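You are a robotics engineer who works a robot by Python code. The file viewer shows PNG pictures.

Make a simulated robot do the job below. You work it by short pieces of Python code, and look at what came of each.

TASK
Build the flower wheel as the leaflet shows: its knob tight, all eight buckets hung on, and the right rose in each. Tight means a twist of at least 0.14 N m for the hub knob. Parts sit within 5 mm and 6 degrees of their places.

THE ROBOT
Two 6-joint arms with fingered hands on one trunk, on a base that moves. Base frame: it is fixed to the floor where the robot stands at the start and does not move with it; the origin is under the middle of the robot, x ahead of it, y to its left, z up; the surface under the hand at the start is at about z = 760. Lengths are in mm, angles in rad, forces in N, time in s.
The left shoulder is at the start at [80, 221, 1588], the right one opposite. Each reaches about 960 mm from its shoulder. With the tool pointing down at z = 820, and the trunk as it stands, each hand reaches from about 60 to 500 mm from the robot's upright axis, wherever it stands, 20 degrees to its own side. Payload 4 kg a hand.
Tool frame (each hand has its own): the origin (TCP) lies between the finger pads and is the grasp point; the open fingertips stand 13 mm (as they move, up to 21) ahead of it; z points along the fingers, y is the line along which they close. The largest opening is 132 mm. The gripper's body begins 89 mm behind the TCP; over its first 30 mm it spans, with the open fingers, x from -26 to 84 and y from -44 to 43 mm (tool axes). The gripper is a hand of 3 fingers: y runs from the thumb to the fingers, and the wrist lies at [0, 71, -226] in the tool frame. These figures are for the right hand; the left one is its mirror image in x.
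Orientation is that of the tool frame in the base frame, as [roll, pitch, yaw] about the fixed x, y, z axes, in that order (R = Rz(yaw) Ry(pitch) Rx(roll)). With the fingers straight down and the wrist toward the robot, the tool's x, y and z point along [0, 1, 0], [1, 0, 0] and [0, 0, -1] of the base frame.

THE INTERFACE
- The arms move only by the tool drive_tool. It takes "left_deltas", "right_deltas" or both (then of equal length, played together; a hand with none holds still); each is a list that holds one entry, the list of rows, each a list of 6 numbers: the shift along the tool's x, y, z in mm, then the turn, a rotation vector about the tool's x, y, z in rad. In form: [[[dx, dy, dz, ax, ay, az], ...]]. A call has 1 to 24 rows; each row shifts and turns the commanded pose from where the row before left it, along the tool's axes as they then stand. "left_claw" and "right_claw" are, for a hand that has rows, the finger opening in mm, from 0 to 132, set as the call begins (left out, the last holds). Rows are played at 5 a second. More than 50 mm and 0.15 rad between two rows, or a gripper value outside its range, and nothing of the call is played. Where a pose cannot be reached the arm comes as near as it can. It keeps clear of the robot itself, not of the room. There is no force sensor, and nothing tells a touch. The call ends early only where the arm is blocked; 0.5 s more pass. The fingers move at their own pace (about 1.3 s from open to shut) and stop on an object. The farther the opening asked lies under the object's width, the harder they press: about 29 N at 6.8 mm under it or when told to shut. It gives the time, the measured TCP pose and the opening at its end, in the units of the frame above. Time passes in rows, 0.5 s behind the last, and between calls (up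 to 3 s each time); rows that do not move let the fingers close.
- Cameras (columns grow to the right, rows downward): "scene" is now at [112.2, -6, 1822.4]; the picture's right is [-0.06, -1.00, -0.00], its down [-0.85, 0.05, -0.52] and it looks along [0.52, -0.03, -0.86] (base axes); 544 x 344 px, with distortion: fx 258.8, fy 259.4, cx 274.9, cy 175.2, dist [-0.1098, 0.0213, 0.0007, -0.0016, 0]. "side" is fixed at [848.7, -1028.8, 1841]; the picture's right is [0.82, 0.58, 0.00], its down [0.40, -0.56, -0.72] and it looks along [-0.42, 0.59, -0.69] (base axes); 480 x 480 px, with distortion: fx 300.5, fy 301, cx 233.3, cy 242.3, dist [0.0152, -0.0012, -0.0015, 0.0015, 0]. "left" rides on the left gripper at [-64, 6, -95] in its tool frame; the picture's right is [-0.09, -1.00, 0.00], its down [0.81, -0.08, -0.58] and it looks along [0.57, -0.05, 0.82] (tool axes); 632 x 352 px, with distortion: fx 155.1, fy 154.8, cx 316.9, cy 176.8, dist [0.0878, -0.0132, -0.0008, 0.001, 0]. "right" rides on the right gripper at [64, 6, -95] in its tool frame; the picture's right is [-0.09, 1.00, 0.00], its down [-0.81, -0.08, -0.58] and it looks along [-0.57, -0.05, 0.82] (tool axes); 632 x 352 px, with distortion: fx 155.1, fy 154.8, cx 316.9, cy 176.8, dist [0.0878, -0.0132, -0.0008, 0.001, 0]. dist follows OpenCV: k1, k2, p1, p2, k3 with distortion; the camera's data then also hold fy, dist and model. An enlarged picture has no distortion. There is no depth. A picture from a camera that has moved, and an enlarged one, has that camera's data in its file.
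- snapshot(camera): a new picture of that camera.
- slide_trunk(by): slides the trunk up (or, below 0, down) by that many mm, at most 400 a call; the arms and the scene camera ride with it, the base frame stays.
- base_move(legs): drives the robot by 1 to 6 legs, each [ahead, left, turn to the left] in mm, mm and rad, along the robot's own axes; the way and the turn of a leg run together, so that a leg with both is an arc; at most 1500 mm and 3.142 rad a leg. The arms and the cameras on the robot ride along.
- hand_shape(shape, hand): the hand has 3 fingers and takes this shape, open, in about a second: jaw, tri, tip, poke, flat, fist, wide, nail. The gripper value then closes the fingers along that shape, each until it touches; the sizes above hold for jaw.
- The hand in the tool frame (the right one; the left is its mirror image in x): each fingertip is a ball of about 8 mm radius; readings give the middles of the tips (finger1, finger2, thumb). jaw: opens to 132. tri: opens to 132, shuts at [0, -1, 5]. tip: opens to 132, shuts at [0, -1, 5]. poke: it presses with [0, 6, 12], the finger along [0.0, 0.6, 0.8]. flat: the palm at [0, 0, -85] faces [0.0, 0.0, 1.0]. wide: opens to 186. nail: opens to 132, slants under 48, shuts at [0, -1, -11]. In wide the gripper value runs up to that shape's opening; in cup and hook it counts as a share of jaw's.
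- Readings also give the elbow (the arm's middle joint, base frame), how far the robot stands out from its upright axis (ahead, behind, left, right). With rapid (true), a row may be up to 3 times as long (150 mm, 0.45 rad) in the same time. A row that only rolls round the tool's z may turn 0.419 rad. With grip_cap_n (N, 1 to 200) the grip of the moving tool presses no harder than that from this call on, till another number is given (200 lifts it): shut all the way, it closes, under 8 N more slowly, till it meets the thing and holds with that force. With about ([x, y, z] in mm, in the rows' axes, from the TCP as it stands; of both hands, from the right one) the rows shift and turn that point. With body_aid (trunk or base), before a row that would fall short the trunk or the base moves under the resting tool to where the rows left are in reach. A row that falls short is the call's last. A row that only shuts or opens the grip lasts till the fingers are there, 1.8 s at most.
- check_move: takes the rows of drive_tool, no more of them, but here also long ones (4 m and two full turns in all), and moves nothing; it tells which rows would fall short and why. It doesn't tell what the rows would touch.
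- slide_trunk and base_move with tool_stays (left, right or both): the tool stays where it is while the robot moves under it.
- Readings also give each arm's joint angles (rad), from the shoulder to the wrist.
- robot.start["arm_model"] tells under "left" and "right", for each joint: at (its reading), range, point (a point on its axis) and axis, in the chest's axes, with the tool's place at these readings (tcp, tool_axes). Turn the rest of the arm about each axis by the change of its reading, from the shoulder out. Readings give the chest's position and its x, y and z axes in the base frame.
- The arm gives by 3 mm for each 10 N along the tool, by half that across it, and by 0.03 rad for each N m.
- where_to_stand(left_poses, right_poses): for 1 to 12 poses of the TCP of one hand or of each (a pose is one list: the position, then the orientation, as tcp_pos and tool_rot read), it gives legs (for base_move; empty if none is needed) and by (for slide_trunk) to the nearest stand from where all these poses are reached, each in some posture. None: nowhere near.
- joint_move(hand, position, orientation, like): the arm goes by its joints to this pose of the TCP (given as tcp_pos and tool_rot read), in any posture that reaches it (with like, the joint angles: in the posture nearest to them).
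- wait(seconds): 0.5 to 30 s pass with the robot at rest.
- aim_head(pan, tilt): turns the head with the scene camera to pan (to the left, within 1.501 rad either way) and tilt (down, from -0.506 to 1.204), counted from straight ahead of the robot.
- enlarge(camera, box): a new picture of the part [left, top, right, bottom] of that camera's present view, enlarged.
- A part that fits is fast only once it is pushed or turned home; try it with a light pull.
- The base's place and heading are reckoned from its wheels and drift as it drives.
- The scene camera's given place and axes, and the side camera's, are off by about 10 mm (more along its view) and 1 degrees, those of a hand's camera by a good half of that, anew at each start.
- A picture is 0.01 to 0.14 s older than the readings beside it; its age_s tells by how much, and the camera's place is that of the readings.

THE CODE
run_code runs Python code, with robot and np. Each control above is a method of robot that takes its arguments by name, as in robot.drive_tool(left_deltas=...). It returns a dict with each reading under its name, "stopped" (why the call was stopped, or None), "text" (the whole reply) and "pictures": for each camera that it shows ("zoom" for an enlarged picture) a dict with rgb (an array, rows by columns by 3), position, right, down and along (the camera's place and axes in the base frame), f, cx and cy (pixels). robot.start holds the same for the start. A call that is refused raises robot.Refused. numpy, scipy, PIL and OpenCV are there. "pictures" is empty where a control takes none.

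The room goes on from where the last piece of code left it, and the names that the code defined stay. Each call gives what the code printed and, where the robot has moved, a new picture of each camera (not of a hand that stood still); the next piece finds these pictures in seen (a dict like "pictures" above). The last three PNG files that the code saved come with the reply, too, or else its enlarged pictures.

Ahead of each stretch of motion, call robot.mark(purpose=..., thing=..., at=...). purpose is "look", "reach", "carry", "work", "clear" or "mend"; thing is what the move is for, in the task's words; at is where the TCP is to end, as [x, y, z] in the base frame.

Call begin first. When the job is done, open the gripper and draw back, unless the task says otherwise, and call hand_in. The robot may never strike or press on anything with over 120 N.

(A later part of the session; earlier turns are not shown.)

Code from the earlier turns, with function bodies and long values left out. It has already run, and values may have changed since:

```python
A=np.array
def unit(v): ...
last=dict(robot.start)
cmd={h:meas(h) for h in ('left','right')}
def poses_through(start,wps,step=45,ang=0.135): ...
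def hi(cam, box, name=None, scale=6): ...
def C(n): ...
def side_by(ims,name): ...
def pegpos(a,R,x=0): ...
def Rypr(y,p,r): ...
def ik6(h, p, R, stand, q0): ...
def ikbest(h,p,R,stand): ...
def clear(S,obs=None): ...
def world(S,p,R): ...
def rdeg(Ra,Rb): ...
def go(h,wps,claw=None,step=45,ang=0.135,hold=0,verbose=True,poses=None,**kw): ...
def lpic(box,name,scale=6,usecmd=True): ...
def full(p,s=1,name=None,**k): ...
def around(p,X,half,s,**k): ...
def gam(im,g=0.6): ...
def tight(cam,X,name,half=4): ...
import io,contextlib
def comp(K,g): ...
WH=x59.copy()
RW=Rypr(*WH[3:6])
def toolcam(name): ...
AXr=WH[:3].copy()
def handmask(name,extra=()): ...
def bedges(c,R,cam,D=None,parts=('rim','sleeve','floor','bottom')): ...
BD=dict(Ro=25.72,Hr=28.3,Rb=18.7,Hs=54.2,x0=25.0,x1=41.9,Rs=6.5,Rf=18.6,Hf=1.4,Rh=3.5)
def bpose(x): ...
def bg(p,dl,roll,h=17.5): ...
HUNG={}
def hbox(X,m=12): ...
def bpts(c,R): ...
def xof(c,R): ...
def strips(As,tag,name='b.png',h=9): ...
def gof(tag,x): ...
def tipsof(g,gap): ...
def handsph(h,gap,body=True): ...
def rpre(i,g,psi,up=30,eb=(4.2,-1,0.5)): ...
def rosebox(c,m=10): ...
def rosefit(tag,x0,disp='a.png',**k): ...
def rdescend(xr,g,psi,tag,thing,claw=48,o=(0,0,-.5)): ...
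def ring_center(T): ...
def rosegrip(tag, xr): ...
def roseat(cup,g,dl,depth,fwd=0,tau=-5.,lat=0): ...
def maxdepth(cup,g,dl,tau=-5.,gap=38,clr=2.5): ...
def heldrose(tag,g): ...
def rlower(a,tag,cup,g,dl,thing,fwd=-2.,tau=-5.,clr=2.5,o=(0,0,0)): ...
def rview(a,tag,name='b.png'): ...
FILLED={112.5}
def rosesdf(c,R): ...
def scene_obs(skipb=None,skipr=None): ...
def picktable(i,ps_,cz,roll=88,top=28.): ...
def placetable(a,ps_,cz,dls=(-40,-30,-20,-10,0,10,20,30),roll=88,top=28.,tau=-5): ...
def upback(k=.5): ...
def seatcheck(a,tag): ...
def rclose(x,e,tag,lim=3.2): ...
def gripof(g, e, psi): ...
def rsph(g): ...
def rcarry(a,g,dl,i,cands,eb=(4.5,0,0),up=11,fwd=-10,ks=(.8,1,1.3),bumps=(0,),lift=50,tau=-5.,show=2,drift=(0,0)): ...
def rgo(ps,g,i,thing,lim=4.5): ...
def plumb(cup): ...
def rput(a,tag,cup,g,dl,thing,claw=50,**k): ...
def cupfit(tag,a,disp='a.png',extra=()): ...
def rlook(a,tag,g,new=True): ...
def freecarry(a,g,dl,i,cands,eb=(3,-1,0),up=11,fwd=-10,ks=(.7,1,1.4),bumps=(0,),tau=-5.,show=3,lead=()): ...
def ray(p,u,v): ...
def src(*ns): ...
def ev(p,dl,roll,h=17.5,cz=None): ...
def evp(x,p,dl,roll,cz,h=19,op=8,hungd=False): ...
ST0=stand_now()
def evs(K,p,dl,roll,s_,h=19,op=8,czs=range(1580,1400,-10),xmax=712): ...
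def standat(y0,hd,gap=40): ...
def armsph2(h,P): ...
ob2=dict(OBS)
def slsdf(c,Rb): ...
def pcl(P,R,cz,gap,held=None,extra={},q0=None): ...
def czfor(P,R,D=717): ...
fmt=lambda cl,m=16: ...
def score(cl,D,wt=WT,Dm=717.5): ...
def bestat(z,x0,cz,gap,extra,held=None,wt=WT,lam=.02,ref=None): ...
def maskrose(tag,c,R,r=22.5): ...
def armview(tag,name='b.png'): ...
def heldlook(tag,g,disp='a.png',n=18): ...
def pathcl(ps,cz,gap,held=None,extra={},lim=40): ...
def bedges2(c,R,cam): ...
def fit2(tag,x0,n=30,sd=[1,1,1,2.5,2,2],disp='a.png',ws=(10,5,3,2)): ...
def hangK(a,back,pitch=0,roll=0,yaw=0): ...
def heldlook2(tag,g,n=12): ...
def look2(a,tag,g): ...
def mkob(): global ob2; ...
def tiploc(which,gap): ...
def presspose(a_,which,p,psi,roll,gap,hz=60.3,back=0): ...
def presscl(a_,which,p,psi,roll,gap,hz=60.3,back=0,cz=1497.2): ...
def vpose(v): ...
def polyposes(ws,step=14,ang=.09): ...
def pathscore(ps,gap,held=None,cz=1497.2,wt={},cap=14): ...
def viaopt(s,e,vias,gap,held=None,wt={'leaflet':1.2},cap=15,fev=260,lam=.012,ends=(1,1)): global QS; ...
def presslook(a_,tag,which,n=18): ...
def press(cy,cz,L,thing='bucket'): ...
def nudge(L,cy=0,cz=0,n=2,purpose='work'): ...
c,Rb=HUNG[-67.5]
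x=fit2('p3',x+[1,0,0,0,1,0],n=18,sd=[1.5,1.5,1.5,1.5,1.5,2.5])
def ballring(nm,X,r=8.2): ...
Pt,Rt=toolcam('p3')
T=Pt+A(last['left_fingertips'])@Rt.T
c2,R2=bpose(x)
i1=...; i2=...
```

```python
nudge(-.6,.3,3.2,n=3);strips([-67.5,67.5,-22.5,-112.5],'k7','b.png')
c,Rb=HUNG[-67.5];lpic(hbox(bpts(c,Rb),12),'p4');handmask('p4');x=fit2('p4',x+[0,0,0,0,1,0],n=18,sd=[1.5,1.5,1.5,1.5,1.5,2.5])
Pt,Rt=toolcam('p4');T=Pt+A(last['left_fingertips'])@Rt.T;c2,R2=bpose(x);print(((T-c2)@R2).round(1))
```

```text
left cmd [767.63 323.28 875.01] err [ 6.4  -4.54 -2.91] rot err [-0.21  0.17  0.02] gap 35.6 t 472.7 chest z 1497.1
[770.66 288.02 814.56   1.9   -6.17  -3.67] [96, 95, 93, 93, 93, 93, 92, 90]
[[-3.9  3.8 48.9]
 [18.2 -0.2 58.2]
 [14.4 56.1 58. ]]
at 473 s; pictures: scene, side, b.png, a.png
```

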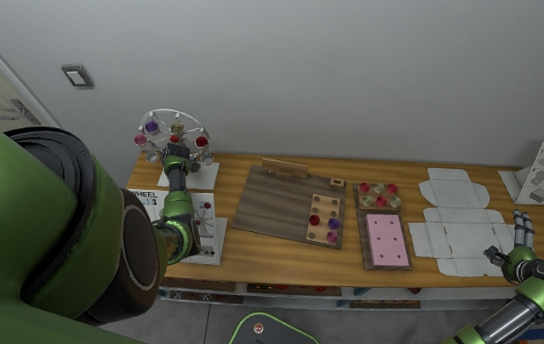

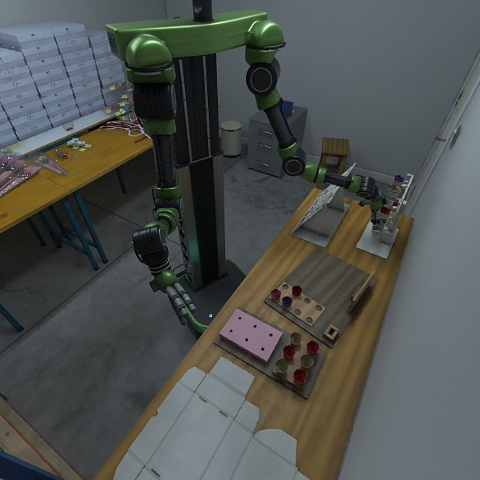

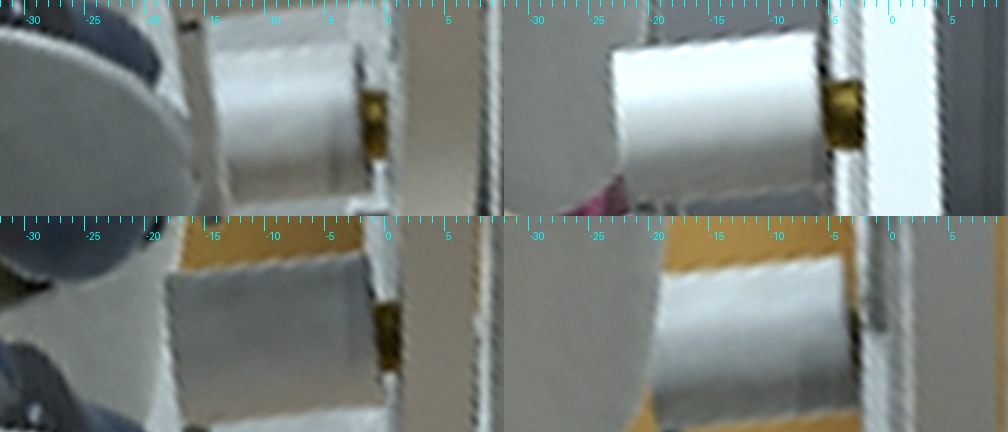

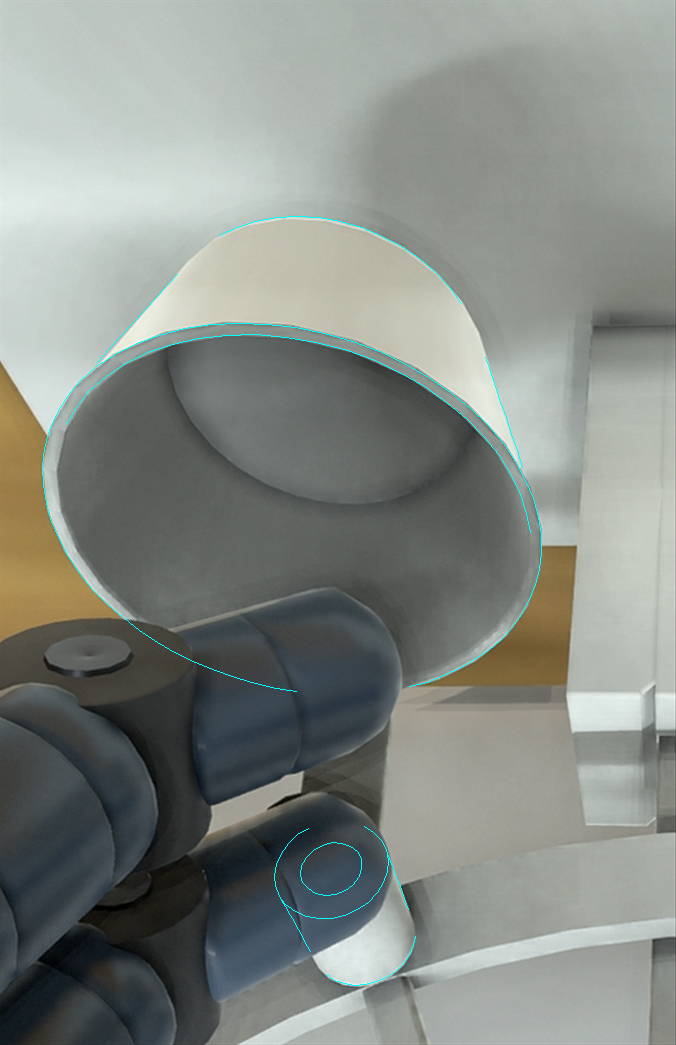

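```python
P,R=cmd['left'];ps=[(P+RW@A(v),R) for v in([-1,0,-1],[-2,0,-1.5],[-3,0,-1.5],[-4,0,-1],[-5.2,0,0],[-6.5,0,1.2])]
robot.mark(purpose='mend',thing='bucket',at=[float(v) for v in ps[-1][0]]);go('left',None,poses=ps)
x,t=presslook(-67.5,'p5','f');strips([-67.5,67.5,-22.5,-112.5,22.5,112.5],'k8','b.png')
```

```text
left cmd [761.13 323.09 876.21] err [ 6.61 -2.32 -0.61] rot err [-0.22  0.06  0.07] gap 34.9 t 474.5 chest z 1497.2
[769.09 289.55 813.81   0.84  -6.52  -3.68] [98, 97, 97, 97, 96, 96, 96, 95]
bucket-nominal [ 1.8 -1.7  1.9 -0.8 -1.3 -3.7] tip in bucket frame [14.4  0.5 63.2] gap to face 2.3 tool err [ 4.9 -1.8 -0.3]
at 474 s; pictures: scene, left, side, a.png, b.png
```

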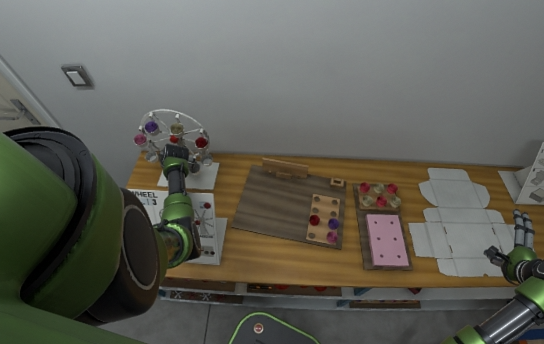

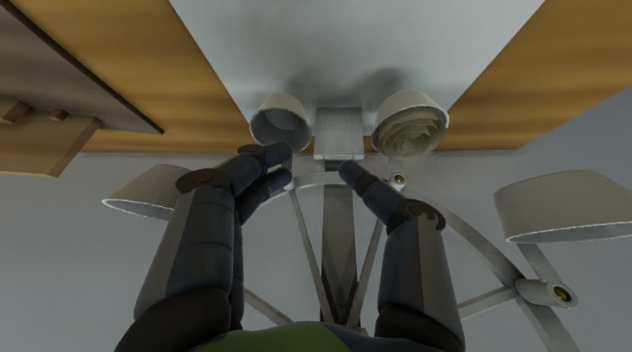

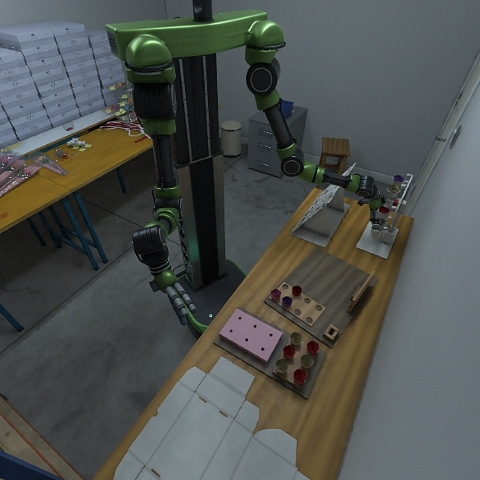

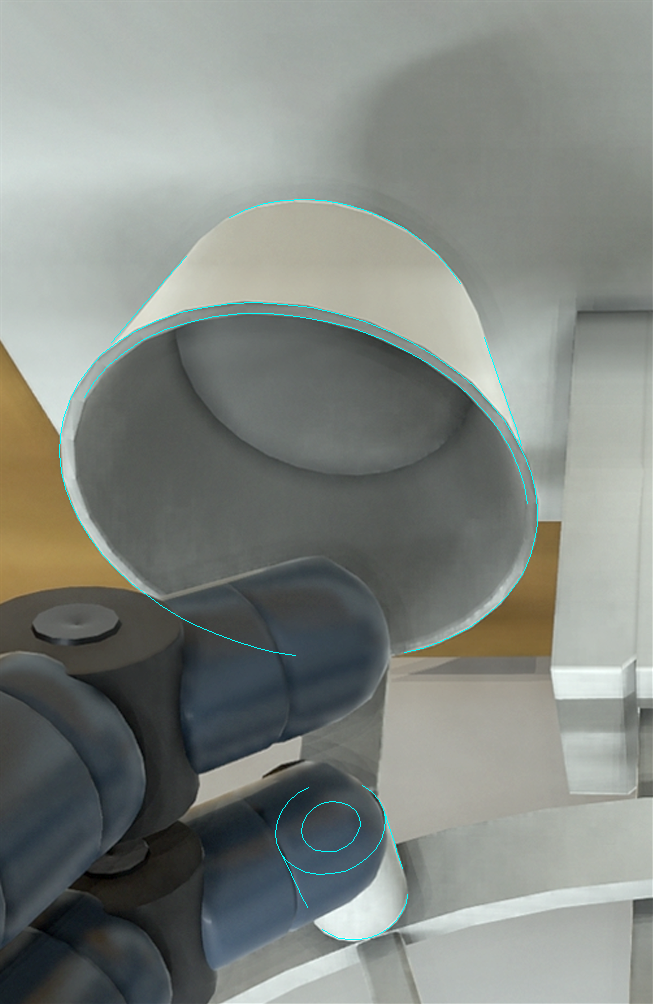

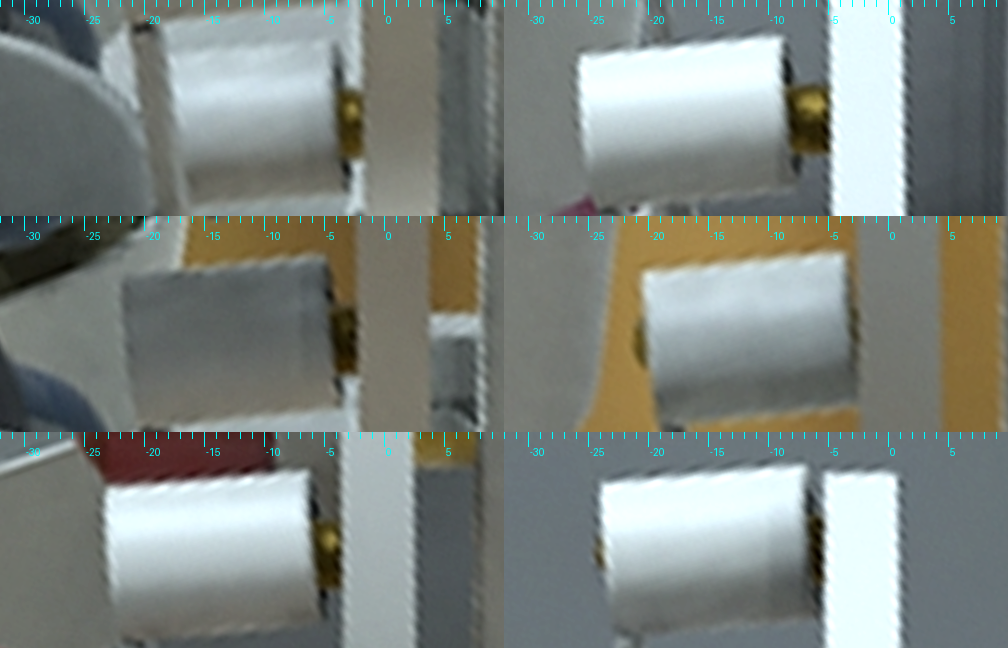

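```python
press(-.3,-.3,6.2);strips([-67.5,67.5,-22.5,-112.5],'k9','b.png')
c,Rb=HUNG[-67.5];lpic(hbox(bpts(c,Rb),12),'p6');handmask('p6');x=fit2('p6',x+[1.5,0,0,0,1,0],n=18,sd=[1.5,1.5,1.5,1.5,1.5,2.5])
Pt,Rt=toolcam('p6');T=Pt+A(last['left_fingertips'])@Rt.T;c2,R2=bpose(x);print(((T-c2)@R2).round(1))
```

```text
left cmd [767.34 322.97 875.91] err [ 3.89 -4.42 -1.21] rot err [-0.21  0.17  0.02] gap 35.3 t 475.9 chest z 1496.9
[771.26 288.88 814.26   2.09  -6.34  -3.64] [97, 97, 96, 96, 96, 95, 94, 94]
[[-5.2  3.1 51.6]
 [17.   0.  62.2]
 [13.3 55.3 60.7]]
at 476 s; pictures: scene, left, side, b.png, a.png
```

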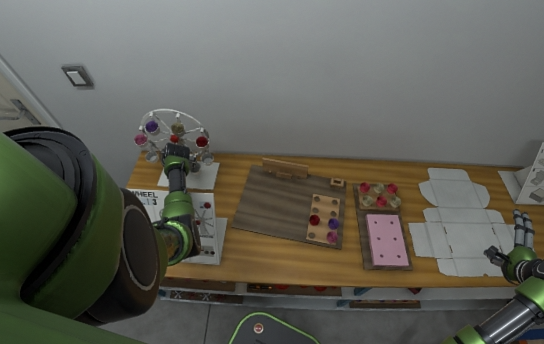

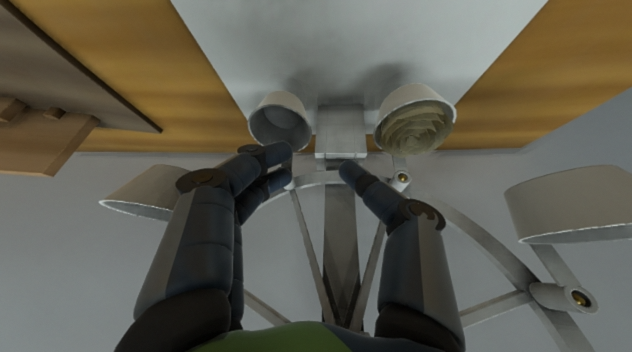

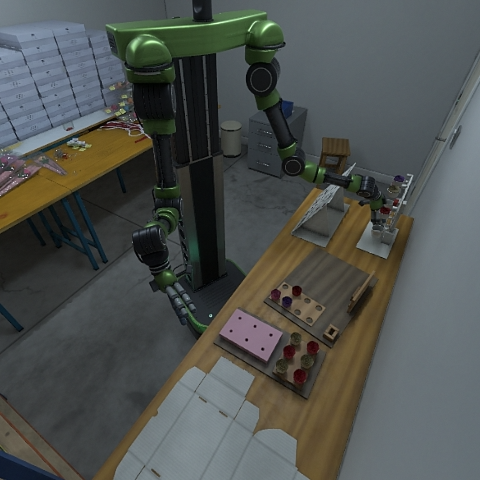

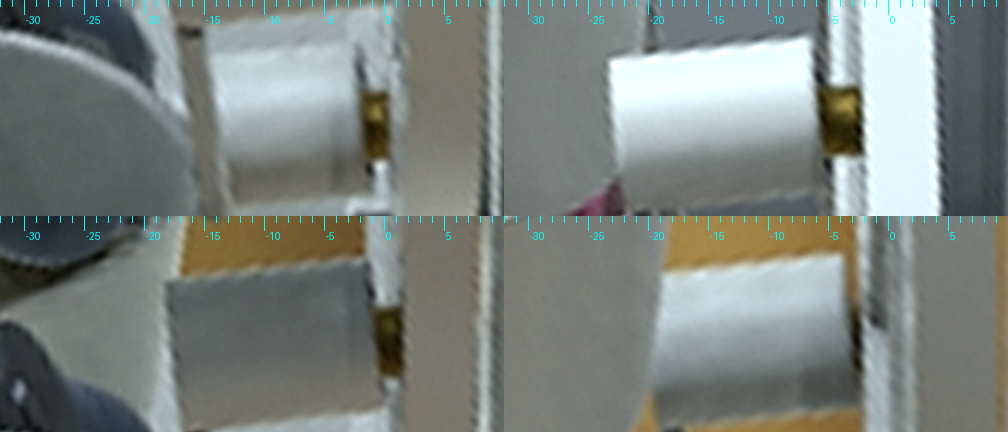

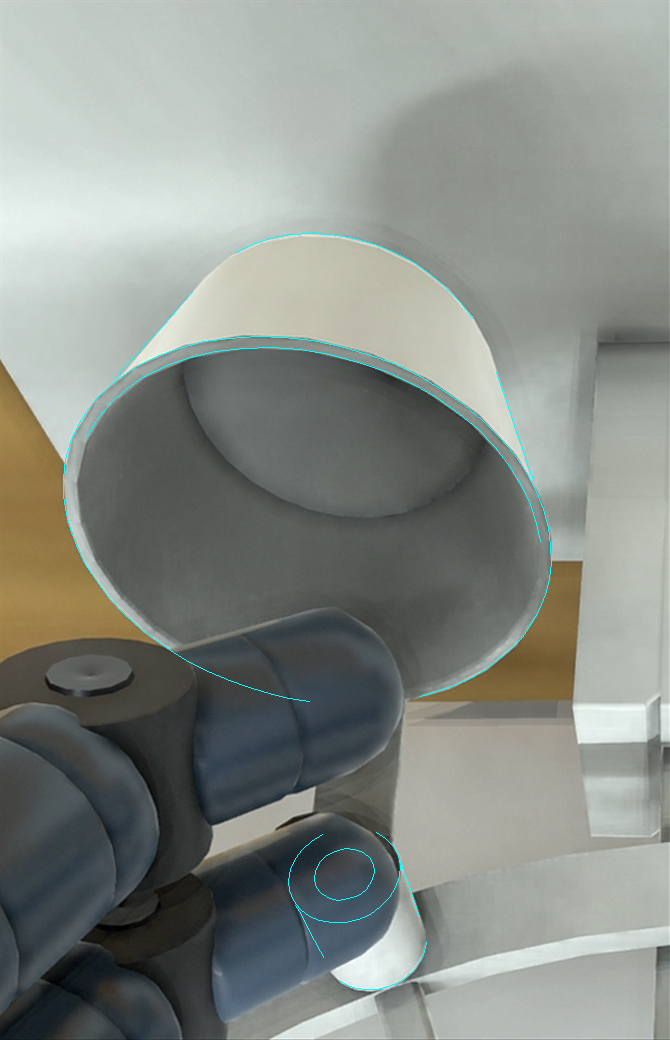

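```python
nudge(-.4,0,2.0,n=3);strips([-67.5,67.5,-22.5,-112.5],'k10','b.png')
c,Rb=HUNG[-67.5];lpic(hbox(bpts(c,Rb),12),'p7');handmask('p7');x=fit2('p7',x+[0,0,0,0,1,0],n=24,sd=[1.5,1.5,1.5,1.5,2.5,2.5])
Pt,Rt=toolcam('p7');T=Pt+A(last['left_fingertips'])@Rt.T;c2,R2=bpose(x);print(((T-c2)@R2).round(1))
```

```text
left cmd [766.94 322.96 877.91] err [ 4.29 -4.61 -2.71] rot err [-0.1   0.28 -0.27] gap 35.8 t 476.8 chest z 1496.8
[770.72 288.3  814.45   1.85  -6.27  -3.74] [97, 96, 95, 95, 95, 95, 95, 95]
[[-5.2  3.2 52.3]
 [16.9  0.1 62.8]
 [13.2 55.3 61.4]]
at 477 s; pictures: scene, side, b.png, a.png
```

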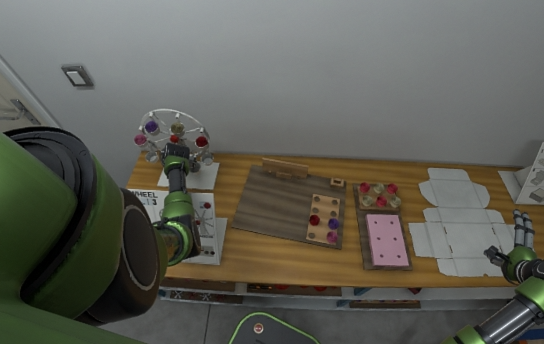

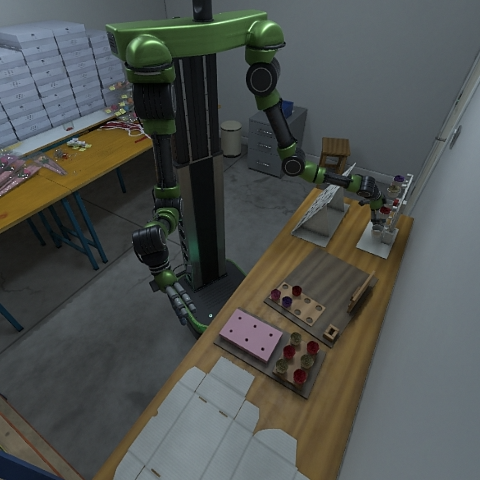

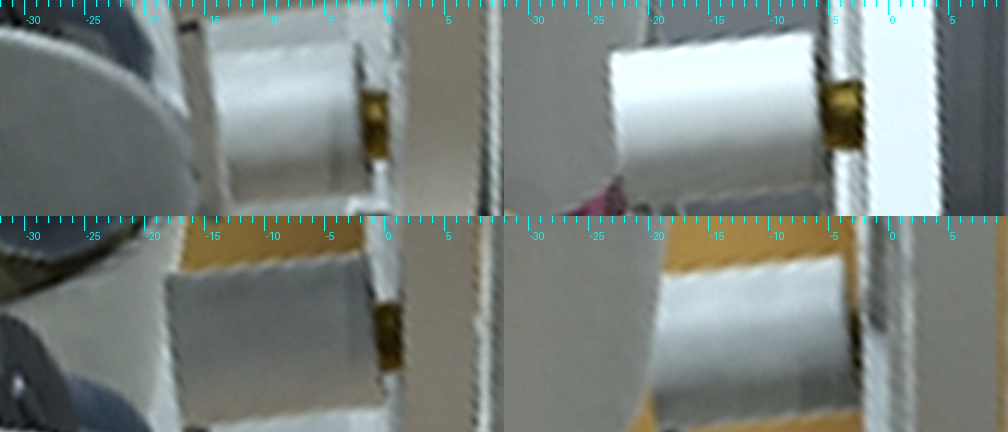

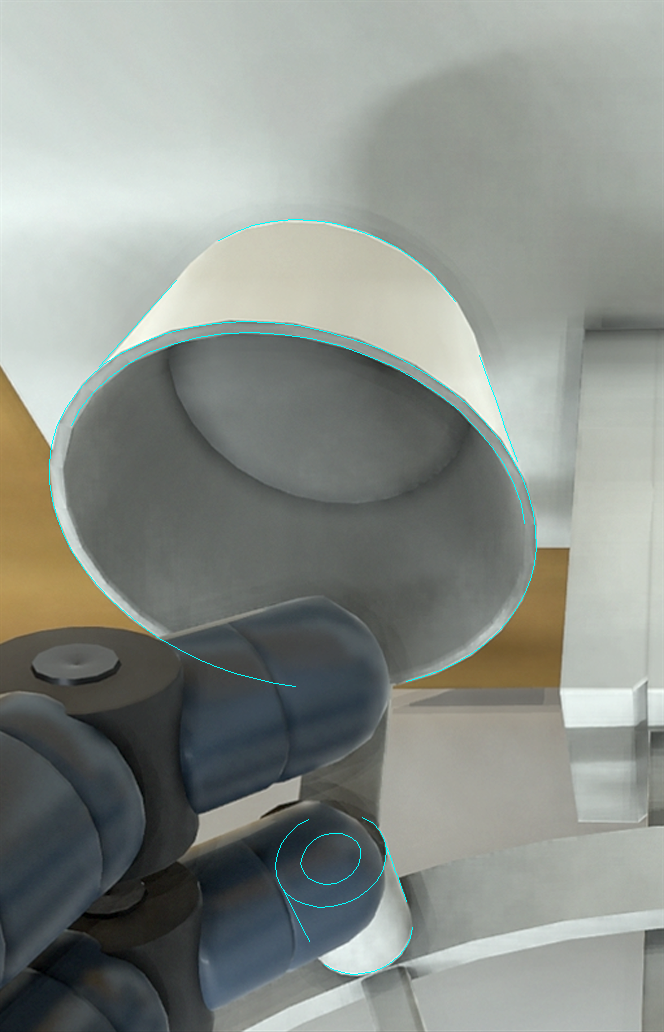

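```python
p=hi('side',[345,172,405,240],'p7w',scale=6);gam(full(p,2.6,gain=1.6),.8).save('a.png')
p=hi('scene',[150,115,215,185],'p7s',scale=6);gam(full(p,2.4,gain=1.5),.8).save('b.png')
Pt,Rt=toolcam('p7');print(Pt,(AXr-Pt)@Rt,(AXr+RW@[-30,0,0]-Pt)@Rt)
```

```text
[770.58 319.9  876.43] [ 87.11 -26.02 -81.96] [ 61.31 -21.92 -96.7 ]
at 477 s; pictures: a.png, b.png
```

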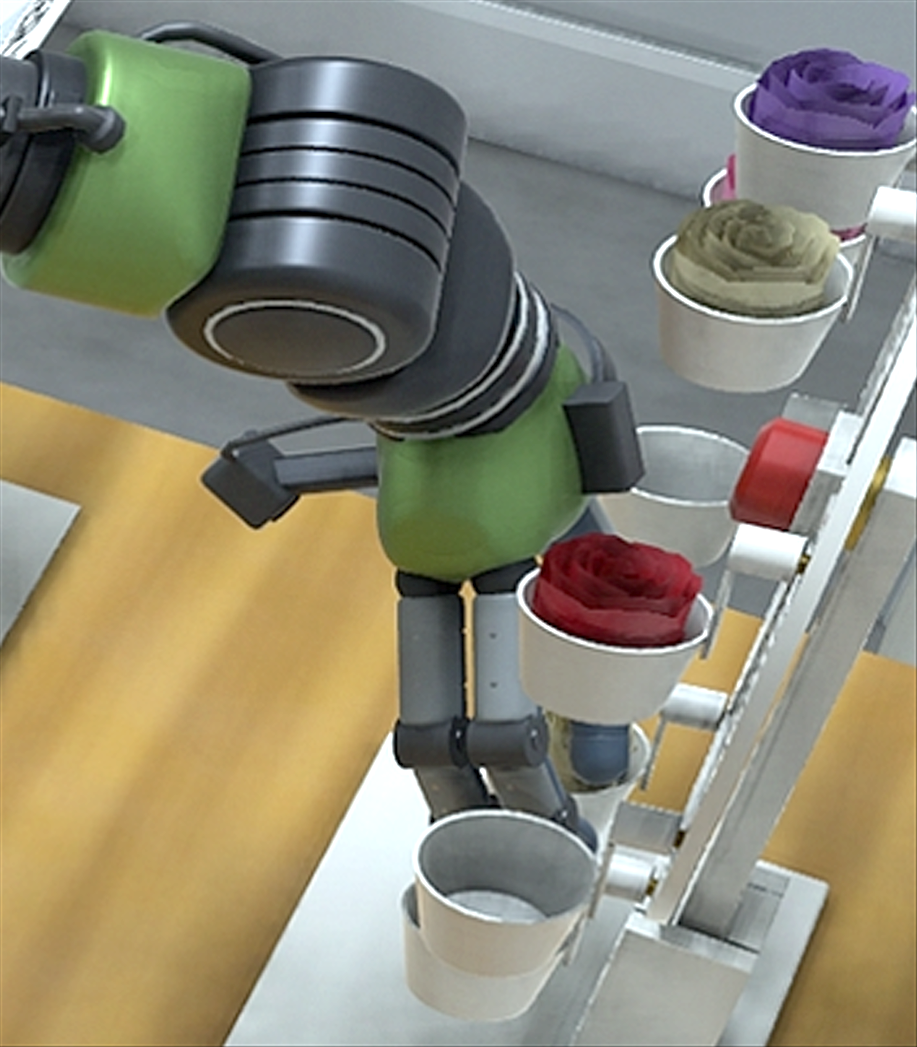

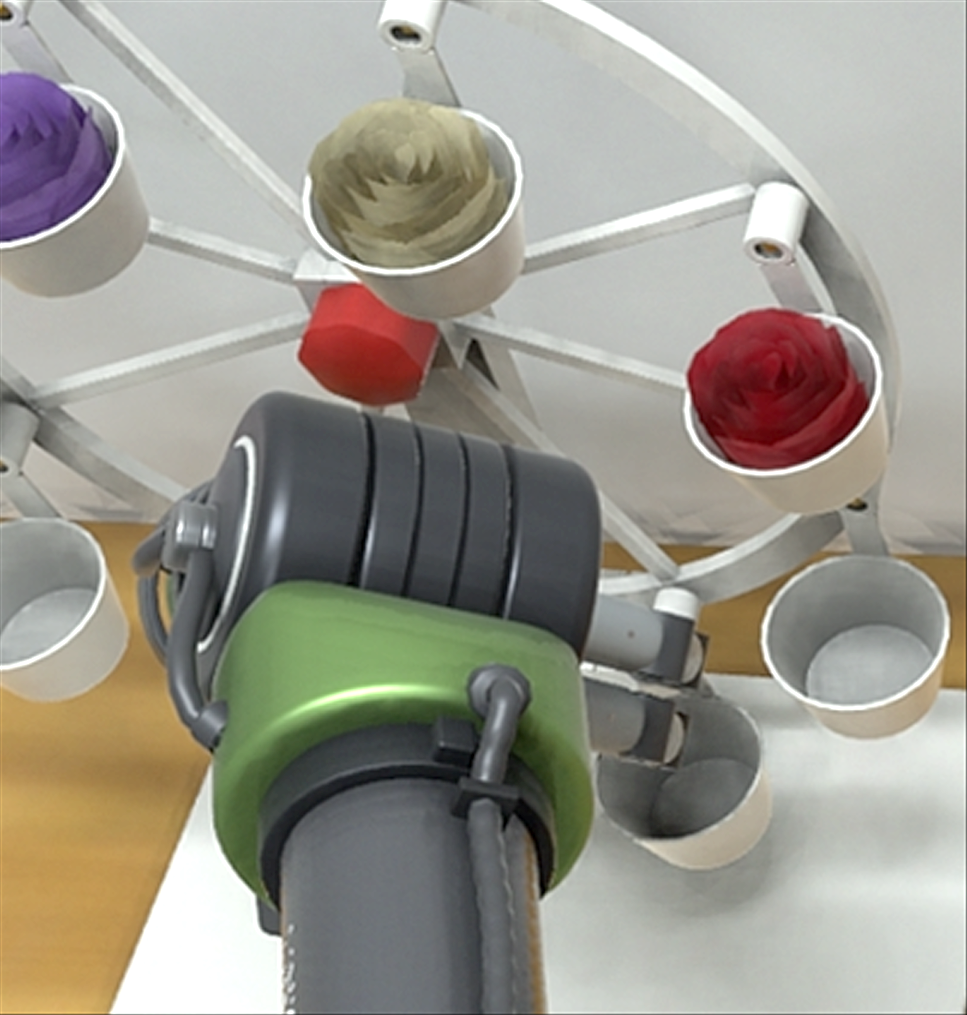

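```python
HUNG[-67.5]=bpose(A([769.09,289.55,813.81,.84,-6.5,-3.7]));mkob()
for hz in(42,39,36):
    for p,psi in((60,-6),(55,-6),(60,-14)):
        print(hz,p,psi,fmt(presscl(-67.5,'f',p,psi,90,36,hz)[0],20),round(presscl(-67.5,'f',p,psi,90,36,hz,back=5)[0]['leaflet']))
P1,R1=presspose(-67.5,'f',60,-6,90,36,39,0);H=handsph('left',36);S=world(H,P1,R1);pt=AXr+RW@pegpos(-67.5,130,-20.8);print('peg tip to hand',(np.linalg.norm(S[:,:3]-pt,axis=1)-S[:,3]).min(),P1)
```

```text
42 60 -6 {'leaflet': 19, 'wheel': 8, 'h-112.5': 8, 'own': -4} 16
42 55 -6 {'leaflet': 1, 'wheel': 9, 'h-112.5': 7, 'own': -6} -3
42 60 -14 {'leaflet': 19, 'wheel': 8, 'h-112.5': 9, 'own': -4} 15
39 60 -6 {'leaflet': 18, 'wheel': 8, 'h-112.5': 7, 'own': -7} 14
39 55 -6 {'leaflet': 0, 'wheel': 9, 'h-112.5': 6, 'own': -9} -4
39 60 -14 {'leaflet': 18, 'wheel': 8, 'h-112.5': 8, 'own': -7} 14
36 60 -6 {'leaflet': 16, 'wheel': 8, 'h-112.5': 5, 'own': -10} 13
36 55 -6 {'leaflet': -1, 'wheel': 9, 'h-112.5': 4, 'own': -12} -5
36 60 -14 {'leaflet': 17, 'wheel': 9, 'h-112.5': 6, 'own': -10} 13
peg tip to hand 6.861622759619813 [771.07 319.75 852.69]
at 477 s; pictures: none, as the robot has not moved
```

```python
P,R=cmd['left'];ps=[(P+RW@A(v),R) for v in([-1.2,0,-.5],[-2.4,0,-1],[-3.6,0,-1.5],[-6.5,0,-4],[-6.5,0,-15],[-4.5,0,-22.5],[-2,0,-23],[-.8,0,-23],[.4,0,-23])]
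robot.mark(purpose='work',thing='bucket',at=[float(v) for v in ps[-1][0]]);go('left',None,poses=ps)
strips([-67.5,67.5,-22.5,-112.5],'k11','b.png')
c,Rb=HUNG[-67.5];lpic(hbox(bpts(c,Rb),12),'p8');handmask('p8');x=fit2('p8',x+[0,0,0,0,1,0],n=24,sd=[1.5,1.5,1.5,1.5,2.5,2.5])
Pt,Rt=toolcam('p8');T=Pt+A(last['left_fingertips'])@Rt.T;c2,R2=bpose(x);print(((T-c2)@R2).round(1))
```

```text
left cmd [767.35 322.96 854.91] err [ 6.69 -3.62 -2.91] rot err [-0.12  0.05  0.13] gap 35.7 t 479.6 chest z 1496.9
[770.4  288.37 813.67   1.62  -6.72  -3.79] [124, 122, 121, 121, 120, 120, 120, 119]
[[-4.9  5.4 29.8]
 [17.3  2.5 40.2]
 [13.1 57.7 38.9]]
at 480 s; pictures: scene, left, side, b.png, a.png
```

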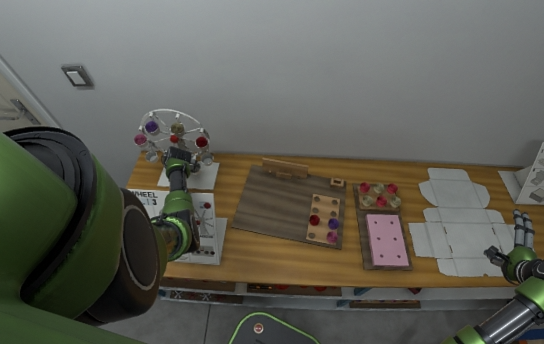

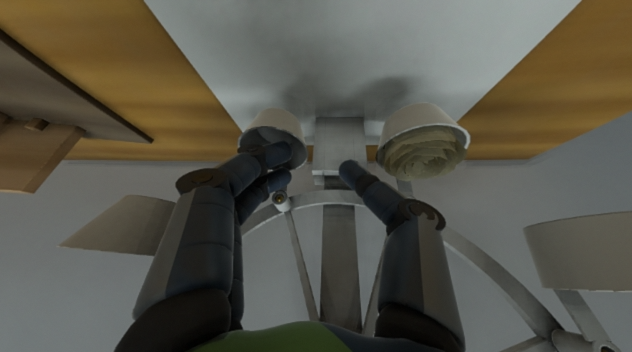

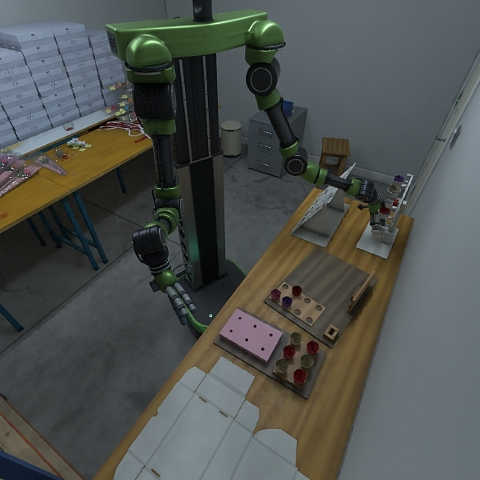

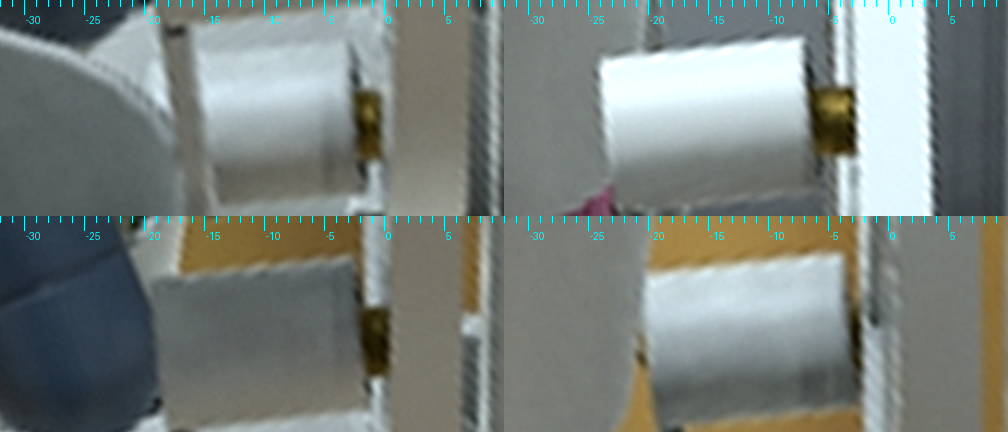

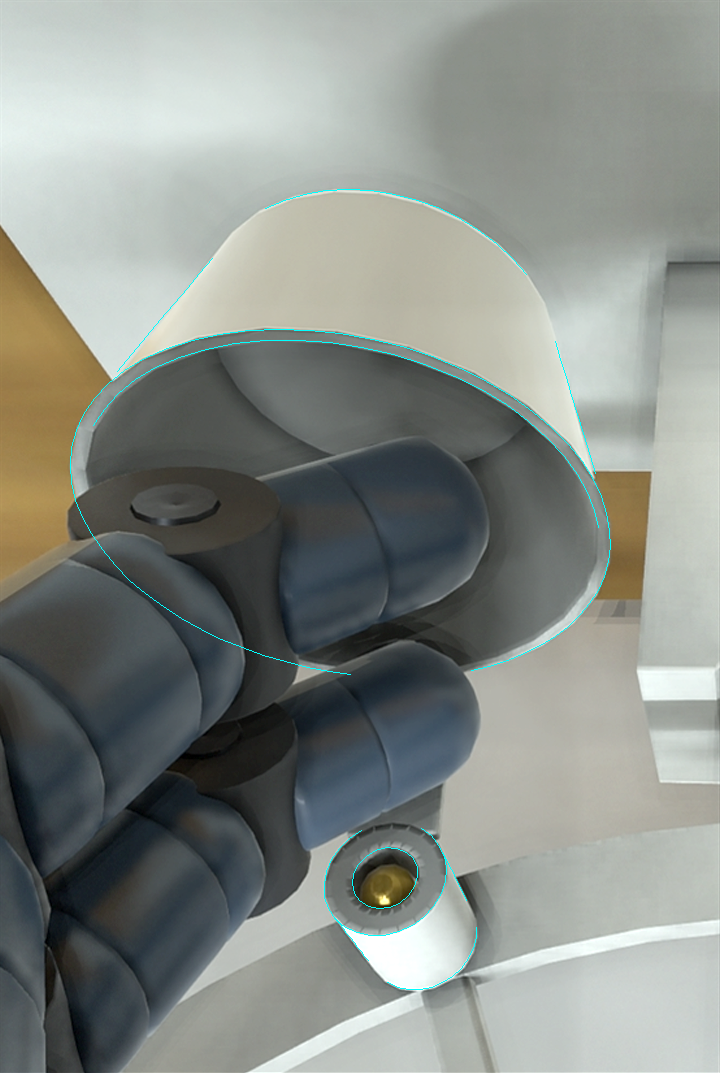

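```python
HUNG[-67.5]=bpose(A([769.09,289.55,813.81,.84,-6.5,-3.7]));mkob()
def homeK(a_,pitch=-2.5,over=1.5):
    R=Rypr(WH[3],pitch,0);return AXr+RW@pegpos(a_,130,-3+over)-R@[BD['x1'],0,BD['Hs']],R
def gripcl(a_,p,dl,roll,h,cz=1497,op=57):
    g,gap=bg(p,dl,roll,h);st=(ST0[0],ST0[1],cz,ST0[3]);k='h%g'%a_;ob={kk:v for kk,v in ob2.items() if kk!=k};m={};Dm=0;q5=[];q=None
    P,R=comp(HUNG[a_],g);f=unit(A([R[0,2],R[1,2],0]));d=-f*np.cos(np.radians(52))+A([0,0,np.sin(np.radians(52))])
    for (P_,R_),gp in((comp(homeK(a_),g),op-3),((P,R),op),((P+20*d,R),op),((P+36*d,R),op)):
        q,e,Pj=ikbest('left',P_,R_,st) if q is None else ik6('left',P_,R_,st,q)
        if e>.3: return None
        Dm=max(Dm,np.linalg.norm(Pj[4]-Pj[1]));q5.append(q[4])
        for kk,v in clear(np.vstack([armsph2('left',Pj),world(handsph('left',gp),P_,R_)]),ob).items(): m[kk]=min(v,m.get(kk,1e9))
    if Dm>716 or max(q5)>-.2 or min(q5)<-1.96: return None
    return m,Dm,q5[0],tipsof(g,gap)
GR={}
for a_ in(-67.5,-22.5,-157.5,22.5,67.5):
    res=[]
    for p in(52,58,64,70,76):
        for dl in(-35,-25,-15,-5,5,15,25):
            o=gripcl(a_,p,dl,90,18.5)
            if o is None: continue
            res.append((min(v/{'leaflet':1.3}.get(k,1) for k,v in o[0].items()),p,dl,fmt(o[0],22),round(o[1]),o[2].round(2),o[3].round(0)))
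    res.sort(key=lambda t:-t[0]);print(a_);GR[a_]=res
    for r in res[:7]: print('   %.1f'%r[0],*r[1:])
```

```text
-67.5
   5.8 70 -25 {'leaflet': 8, 'wheel': 15, 'plate': 15, 'knob': 17, 'h-22.5': 6, 'h-112.5': 17} 677 -0.6 [13. 22. 18.]
   5.4 70 -35 {'leaflet': 7, 'wheel': 7, 'plate': 10, 'post': 20, 'knob': 11, 'h-22.5': 13, 'h-112.5': 22} 679 -0.53 [13. 22. 18.]
   2.8 76 -35 {'wheel': 6, 'plate': 11, 'post': 18, 'knob': 3, 'h-22.5': 9, 'h67.5': 19} 683 -0.6 [15. 20. 18.]
   1.5 76 -25 {'wheel': 13, 'plate': 16, 'knob': 8, 'h-22.5': 2, 'h22.5': 18, 'h67.5': 19, 'h-112.5': 20} 683 -0.69 [15. 20. 18.]
   -1.0 70 -15 {'leaflet': 12, 'wheel': 22, 'plate': 21, 'h-22.5': -1, 'h-112.5': 15} 677 -0.71 [13. 22. 18.]
   -3.7 64 -5 {'leaflet': -2, 'h-22.5': -4, 'h-112.5': 15} 673 -0.74 [12. 23. 18.]
   -4.4 76 -15 {'wheel': 19, 'plate': 22, 'knob': 13, 'h-22.5': -4, 'h22.5': 10, 'h67.5': 19, 'h-112.5': 17} 686 -0.79 [15. 20. 18.]
-22.5
   15.5 52 25 {'h22.5': 16} 635 -1.31 [10. 25. 18.]
   12.9 52 15 {'leaflet': 17, 'h22.5': 16} 621 -1.15 [10. 25. 18.]
   6.4 58 -15 {'leaflet': 18, 'wheel': 17, 'h22.5': 6} 606 -0.8 [11. 24. 18.]
   6.4 58 -5 {'leaflet': 21, 'h22.5': 6} 608 -0.93 [11. 24. 18.]
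   6.4 58 -25 {'leaflet': 17, 'wheel': 11, 'h22.5': 6} 607 -0.7 [11. 24. 18.]
   6.4 58 5 {'h22.5': 6} 615 -1.08 [11. 24. 18.]
   6.3 58 15 {'h22.5': 6} 625 -1.23 [11. 24. 18.]
-157.5
   13.5 52 5 {'leaflet': 21, 'wheel': 13, 'h157.5': 16} 676 -0.58 [10. 25. 18.]
   13.0 52 -5 {'leaflet': 17, 'wheel': 20, 'h157.5': 16} 679 -0.46 [10. 25. 18.]
   12.7 52 -25 {'leaflet': 17, 'h157.5': 16} 698 -0.4 [10. 25. 18.]
   12.0 52 -15 {'leaflet': 16, 'h157.5': 16} 687 -0.39 [10. 25. 18.]
   7.5 52 15 {'wheel': 8, 'h157.5': 16} 677 -0.72 [10. 25. 18.]
   6.4 58 -15 {'h157.5': 6} 686 -0.48 [11. 24. 18.]
   6.4 58 -5 {'wheel': 20, 'h157.5': 6} 681 -0.56 [11. 24. 18.]
22.5
   13.2 52 15 {'wheel': 13, 'h67.5': 16} 559 -1.34 [10. 25. 18.]
   12.0 58 15 {'wheel': 13, 'h67.5': 12} 566 -1.43 [11. 24. 18.]
   8.3 64 15 {'wheel': 14, 'h67.5': 8} 576 -1.51 [12. 23. 18.]
   7.6 76 25 {'wheel': 8, 'h67.5': 9} 616 -1.75 [15. 20. 18.]
   7.3 70 25 {'wheel': 7, 'h67.5': 14} 602 -1.7 [13. 22. 18.]
   7.1 64 25 {'wheel': 7, 'h67.5': 17} 590 -1.63 [12. 23. 18.]
   6.9 58 25 {'wheel': 7, 'h67.5': 21} 580 -1.57 [11. 24. 18.]
67.5
   19.3 76 -15 {'h112.5': 19} 561 -1.42 [15. 20. 18.]
   18.3 76 -5 {'wheel': 20, 'h112.5': 18} 567 -1.5 [15. 20. 18.]
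   18.1 70 -5 {'wheel': 20, 'h112.5': 18} 551 -1.43 [13. 22. 18.]
   17.8 64 -5 {'wheel': 19, 'h112.5': 18} 537 -1.34 [12. 23. 18.]
   17.8 70 -15 {'h112.5': 18} 547 -1.34 [13. 22. 18.]
   17.3 58 -5 {'wheel': 19, 'h112.5': 17} 526 -1.25 [11. 24. 18.]
   16.9 70 -25 {'wheel': 17, 'h112.5': 20} 546 -1.28 [13. 22. 18.]
at 480 s; pictures: none, as the robot has not moved
```

```python
a=-67.5;Pt,Rt=toolcam('p8');res=[]
def gdir(R,sl): f=unit(A([R[0,2],R[1,2],0]));return -f*np.cos(np.radians(sl))+A([0,0,np.sin(np.radians(sl))])
for p in(68,71,74):
  for dl in(-24,-28,-32):
    for roll in(84,90,96):
      g,gap=bg(p,dl,roll,19.5);g,gap=bg(p,dl,roll,round(19.5+23.5-tipsof(g,gap).max(),1));P,R=comp(HUNG[a],g)
      m1=pathcl([(P+u*gdir(R,62),R) for u in(0,14,28)],1497,56)[0];m2=pathcl([comp(homeK(a),g)],1497,52)[0];own=m1.pop('h-67.5');m2.pop('h-67.5')
      m={k:min(m1.get(k,(99,))[0],m2.get(k,(99,))[0]) for k in set(m1)|set(m2)}
      res.append((min(v/{'leaflet':1.2,'knob':1.6}.get(k,1) for k,v in m.items()),p,dl,roll,fmt(m,20),own,tipsof(g,gap).round(0),g))
res.sort(key=lambda t:-t[0])
for r in res[:6]: print('%.1f'%r[0],*r[1:-1])
```

```text
6.8 71 -28 90 {'plate': 15, 'h-112.5': 20, 'h-22.5': 7, 'leaflet': 12, 'wheel': 12, 'knob': 12} (3.5, 1) [16. 23. 20.]
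6.3 68 -32 84 {'h-112.5': 15, 'h-22.5': 8, 'leaflet': 8, 'plate': 14, 'wheel': 14, 'knob': 16} (3.2, 1) [14. 23. 18.]
6.2 71 -32 90 {'plate': 13, 'h-22.5': 10, 'leaflet': 11, 'wheel': 10, 'knob': 10} (3.5, 1) [16. 23. 20.]
6.1 71 -24 96 {'plate': 15, 'h-22.5': 8, 'leaflet': 7, 'wheel': 12, 'knob': 13} (3.7, 1) [16. 23. 23.]
5.8 71 -32 84 {'plate': 15, 'h-112.5': 17, 'h-22.5': 6, 'leaflet': 16, 'wheel': 13, 'knob': 11} (3.3, 1) [16. 24. 18.]
5.5 68 -28 84 {'plate': 16, 'h-112.5': 14, 'h-22.5': 6, 'leaflet': 8, 'wheel': 17, 'knob': 19} (3.2, 1) [14. 23. 18.]
at 480 s; pictures: none, as the robot has not moved
```

```python
P7,R7=toolcam('p7');c=C('p7w')
def onplane(c,u,v,P0,n):
    d=c['along']+c['right']*(u-c['cx'])/c['f']+c['down']*(v-c['cy'])/c['f'];return c['position']+d*((P0-c['position'])@n)/(d@n)
for yy in(0,12):
    print(yy,[((onplane(c,u/2.6,v/2.6,P7+R7[:,1]*yy,R7[:,1])-P7)@R7).round().tolist() for u,v in((565,403),(612,405),(632,492),(585,492),(627,382),(645,470))])
print([(RW.T@(onplane(c,u/2.6,v/2.6,AXr,RW[:,1])-AXr)).round().tolist() for u,v in((731,510),(775,420),(828,432),(790,528))])
_hsB=handsph if '_hsB' not in globals() else _hsB
def handsph(h,gap,body=True):
    S=_hsB(h,gap,body);sx=-1 if h=='right' else 1
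    return np.vstack([S,[[sx*35,y,z,11] for y in(-6,6) for z in(-116,-128,-140)]]) if body else S
def knobsdf(X):
    Y=(X-AXr)@RW;d=np.c_[np.hypot(Y[:,1],Y[:,2])-19,np.abs(Y[:,0]+15)-15];return np.linalg.norm(np.maximum(d,0),axis=1)+np.minimum(d.max(1),0)
_mk=mkob if '_mk' not in globals() else _mk
def mkob(): _mk();ob2['knob']=knobsdf
mkob()
gP,gapP=bg(71,-29,90,19.5);print(tipsof(gP,gapP));P,R=comp(HUNG[a],gP);PRE=(P+27*gdir(R,62),R)
print(pathcl([(P+u*gdir(R,62),R) for u in(0,14,28)],1497,56)[0],pathcl([comp(homeK(a),gP)],1497,52)[0],PRE[0],xof(*PRE))
L1=(Pt+RW@[-8,0,12],Rt);print(pathcl([L1],1497,36)[0])
ws=viaopt(L1,PRE,[[758,305,872,63,-15]],50,fev=200)
```

```text
0 [[26.0, 0.0, -128.0], [40.0, 0.0, -127.0], [40.0, 0.0, -98.0], [26.0, 0.0, -98.0], [45.0, 0.0, -134.0], [45.0, 0.0, -105.0]]
12 [[32.0, 12.0, -134.0], [45.0, 12.0, -132.0], [46.0, 12.0, -103.0], [32.0, 12.0, -104.0], [51.0, 12.0, -139.0], [51.0, 12.0, -110.0]]
[[-25.0, 0.0, -17.0], [-24.0, 0.0, 16.0], [-9.0, -0.0, 18.0], [-8.0, 0.0, -17.0]]
[14.65 22.46 19.5 ]
{'leaflet': (10.9, 0), 'wheel': (12.7, 0), 'plate': (13.9, 0), 'post': (22.9, 0), 'knob': (26.2, 0), 'h-67.5': (3.6, 1), 'h-22.5': (12.5, 0), 'h-112.5': (19.8, 0)} {'leaflet': (23.9, 0), 'wheel': (11.7, 0), 'plate': (15.0, 0), 'post': (23.5, 0), 'knob': (18.7, 0), 'h-67.5': (2.0, 0), 'h-22.5': (7.8, 0), 'h22.5': (35.1, 0), 'h67.5': (31.4, 0), 'h-112.5': (24.7, 0)} [756.5  297.46 860.85] [756.5  297.46 860.85 -28.34 -26.48 179.92]
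{'leaflet': (20.5, 0), 'wheel': (5.4, 0), 'post': (39.3, 0), 'knob': (29.6, 0), 'h-67.5': (4.9, 0), 'h-22.5': (21.6, 0), 'h-112.5': (13.6, 0)}
[[755.0, 308.0, 882.0, 63.0, -18.0]] ({'leaflet': (19.6, 6), 'wheel': (11.9, 0), 'h-67.5': (10.1, 0), 'h-22.5': (15.1, 3), 'h-112.5': (14.2, 0)}, 652, np.float64(0.0), array([-0.72, -0.63]))
at 480 s; pictures: none, as the robot has not moved
```

```python
eb=A([5.,-2.6,-.8]);P,R=cmd['left'];e8=Pt-P
ps=[(P+RW@A(v),R) for v in([-1.2,0,.3],[-2.5,0,.8],[-5,0,4])]+[(L1[0]-e8,L1[1])]
robot.mark(purpose='reach',thing='bucket',at=[float(v) for v in PRE[0]-eb]);go('left',None,poses=ps)
ps=[(P-eb,R) for P,R in poses_through(ws[0],ws[1:],30,.135)];go('left',None,poses=ps,claw=56)
def griplook(a_,tag,g,x0=None,n=18,sd=[1.5,1.5,1.5,1.5,1,1.5]):
    c,Rb=HUNG[a_] if x0 is None else bpose(x0);lpic(hbox(np.vstack([bpts(c,Rb),[AXr+RW@pegpos(a_,130,0)]]),12),tag);handmask(tag)
    if a_ in FILLED: maskrose(tag,c,Rb,20)
    x=fit2(tag,xof(c,Rb),n=n,sd=sd);gg=gof(tag,x);print('moved',(x-xof(c,Rb)).round(1),'tool-ideal',(gg[0]-g[0]).round(1),rdeg(gg[1],g[1]),'tool err',(toolcam(tag)[0]-cmd['left'][0]).round(1));return x,gg
x,gg=griplook(a,'q1',gP)
```

```text
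left cmd [759.35 322.73 866.91] err [ 5.99 -3.25 -3.21] rot err [ 0.06 -0.    0.08] gap 35.7 t 481.1 chest z 1496.9
left cmd [751.5  300.06 861.65] err [ 6.02 -2.54 -0.95] rot err [-0.15  0.08  0.12] gap 54.6 t 482.4 chest z 1496.9
[768.99 289.32 813.99   0.66  -6.55  -3.49] [155, 154, 154, 154, 154, 153, 153, 153]
tips r,az,z [[38.8, -147.5, 39.2], [34.7, -110.6, 47.1], [39.2, 71.4, 44.6]]
moved [-0.1 -0.2  0.2 -0.2 -0.   0.2] tool-ideal [-7.9  5.1 24.8] [-0.35  0.08  0.28] tool err [ 5.3 -2.5 -1.1]
at 482 s; pictures: scene, left, side, a.png
```

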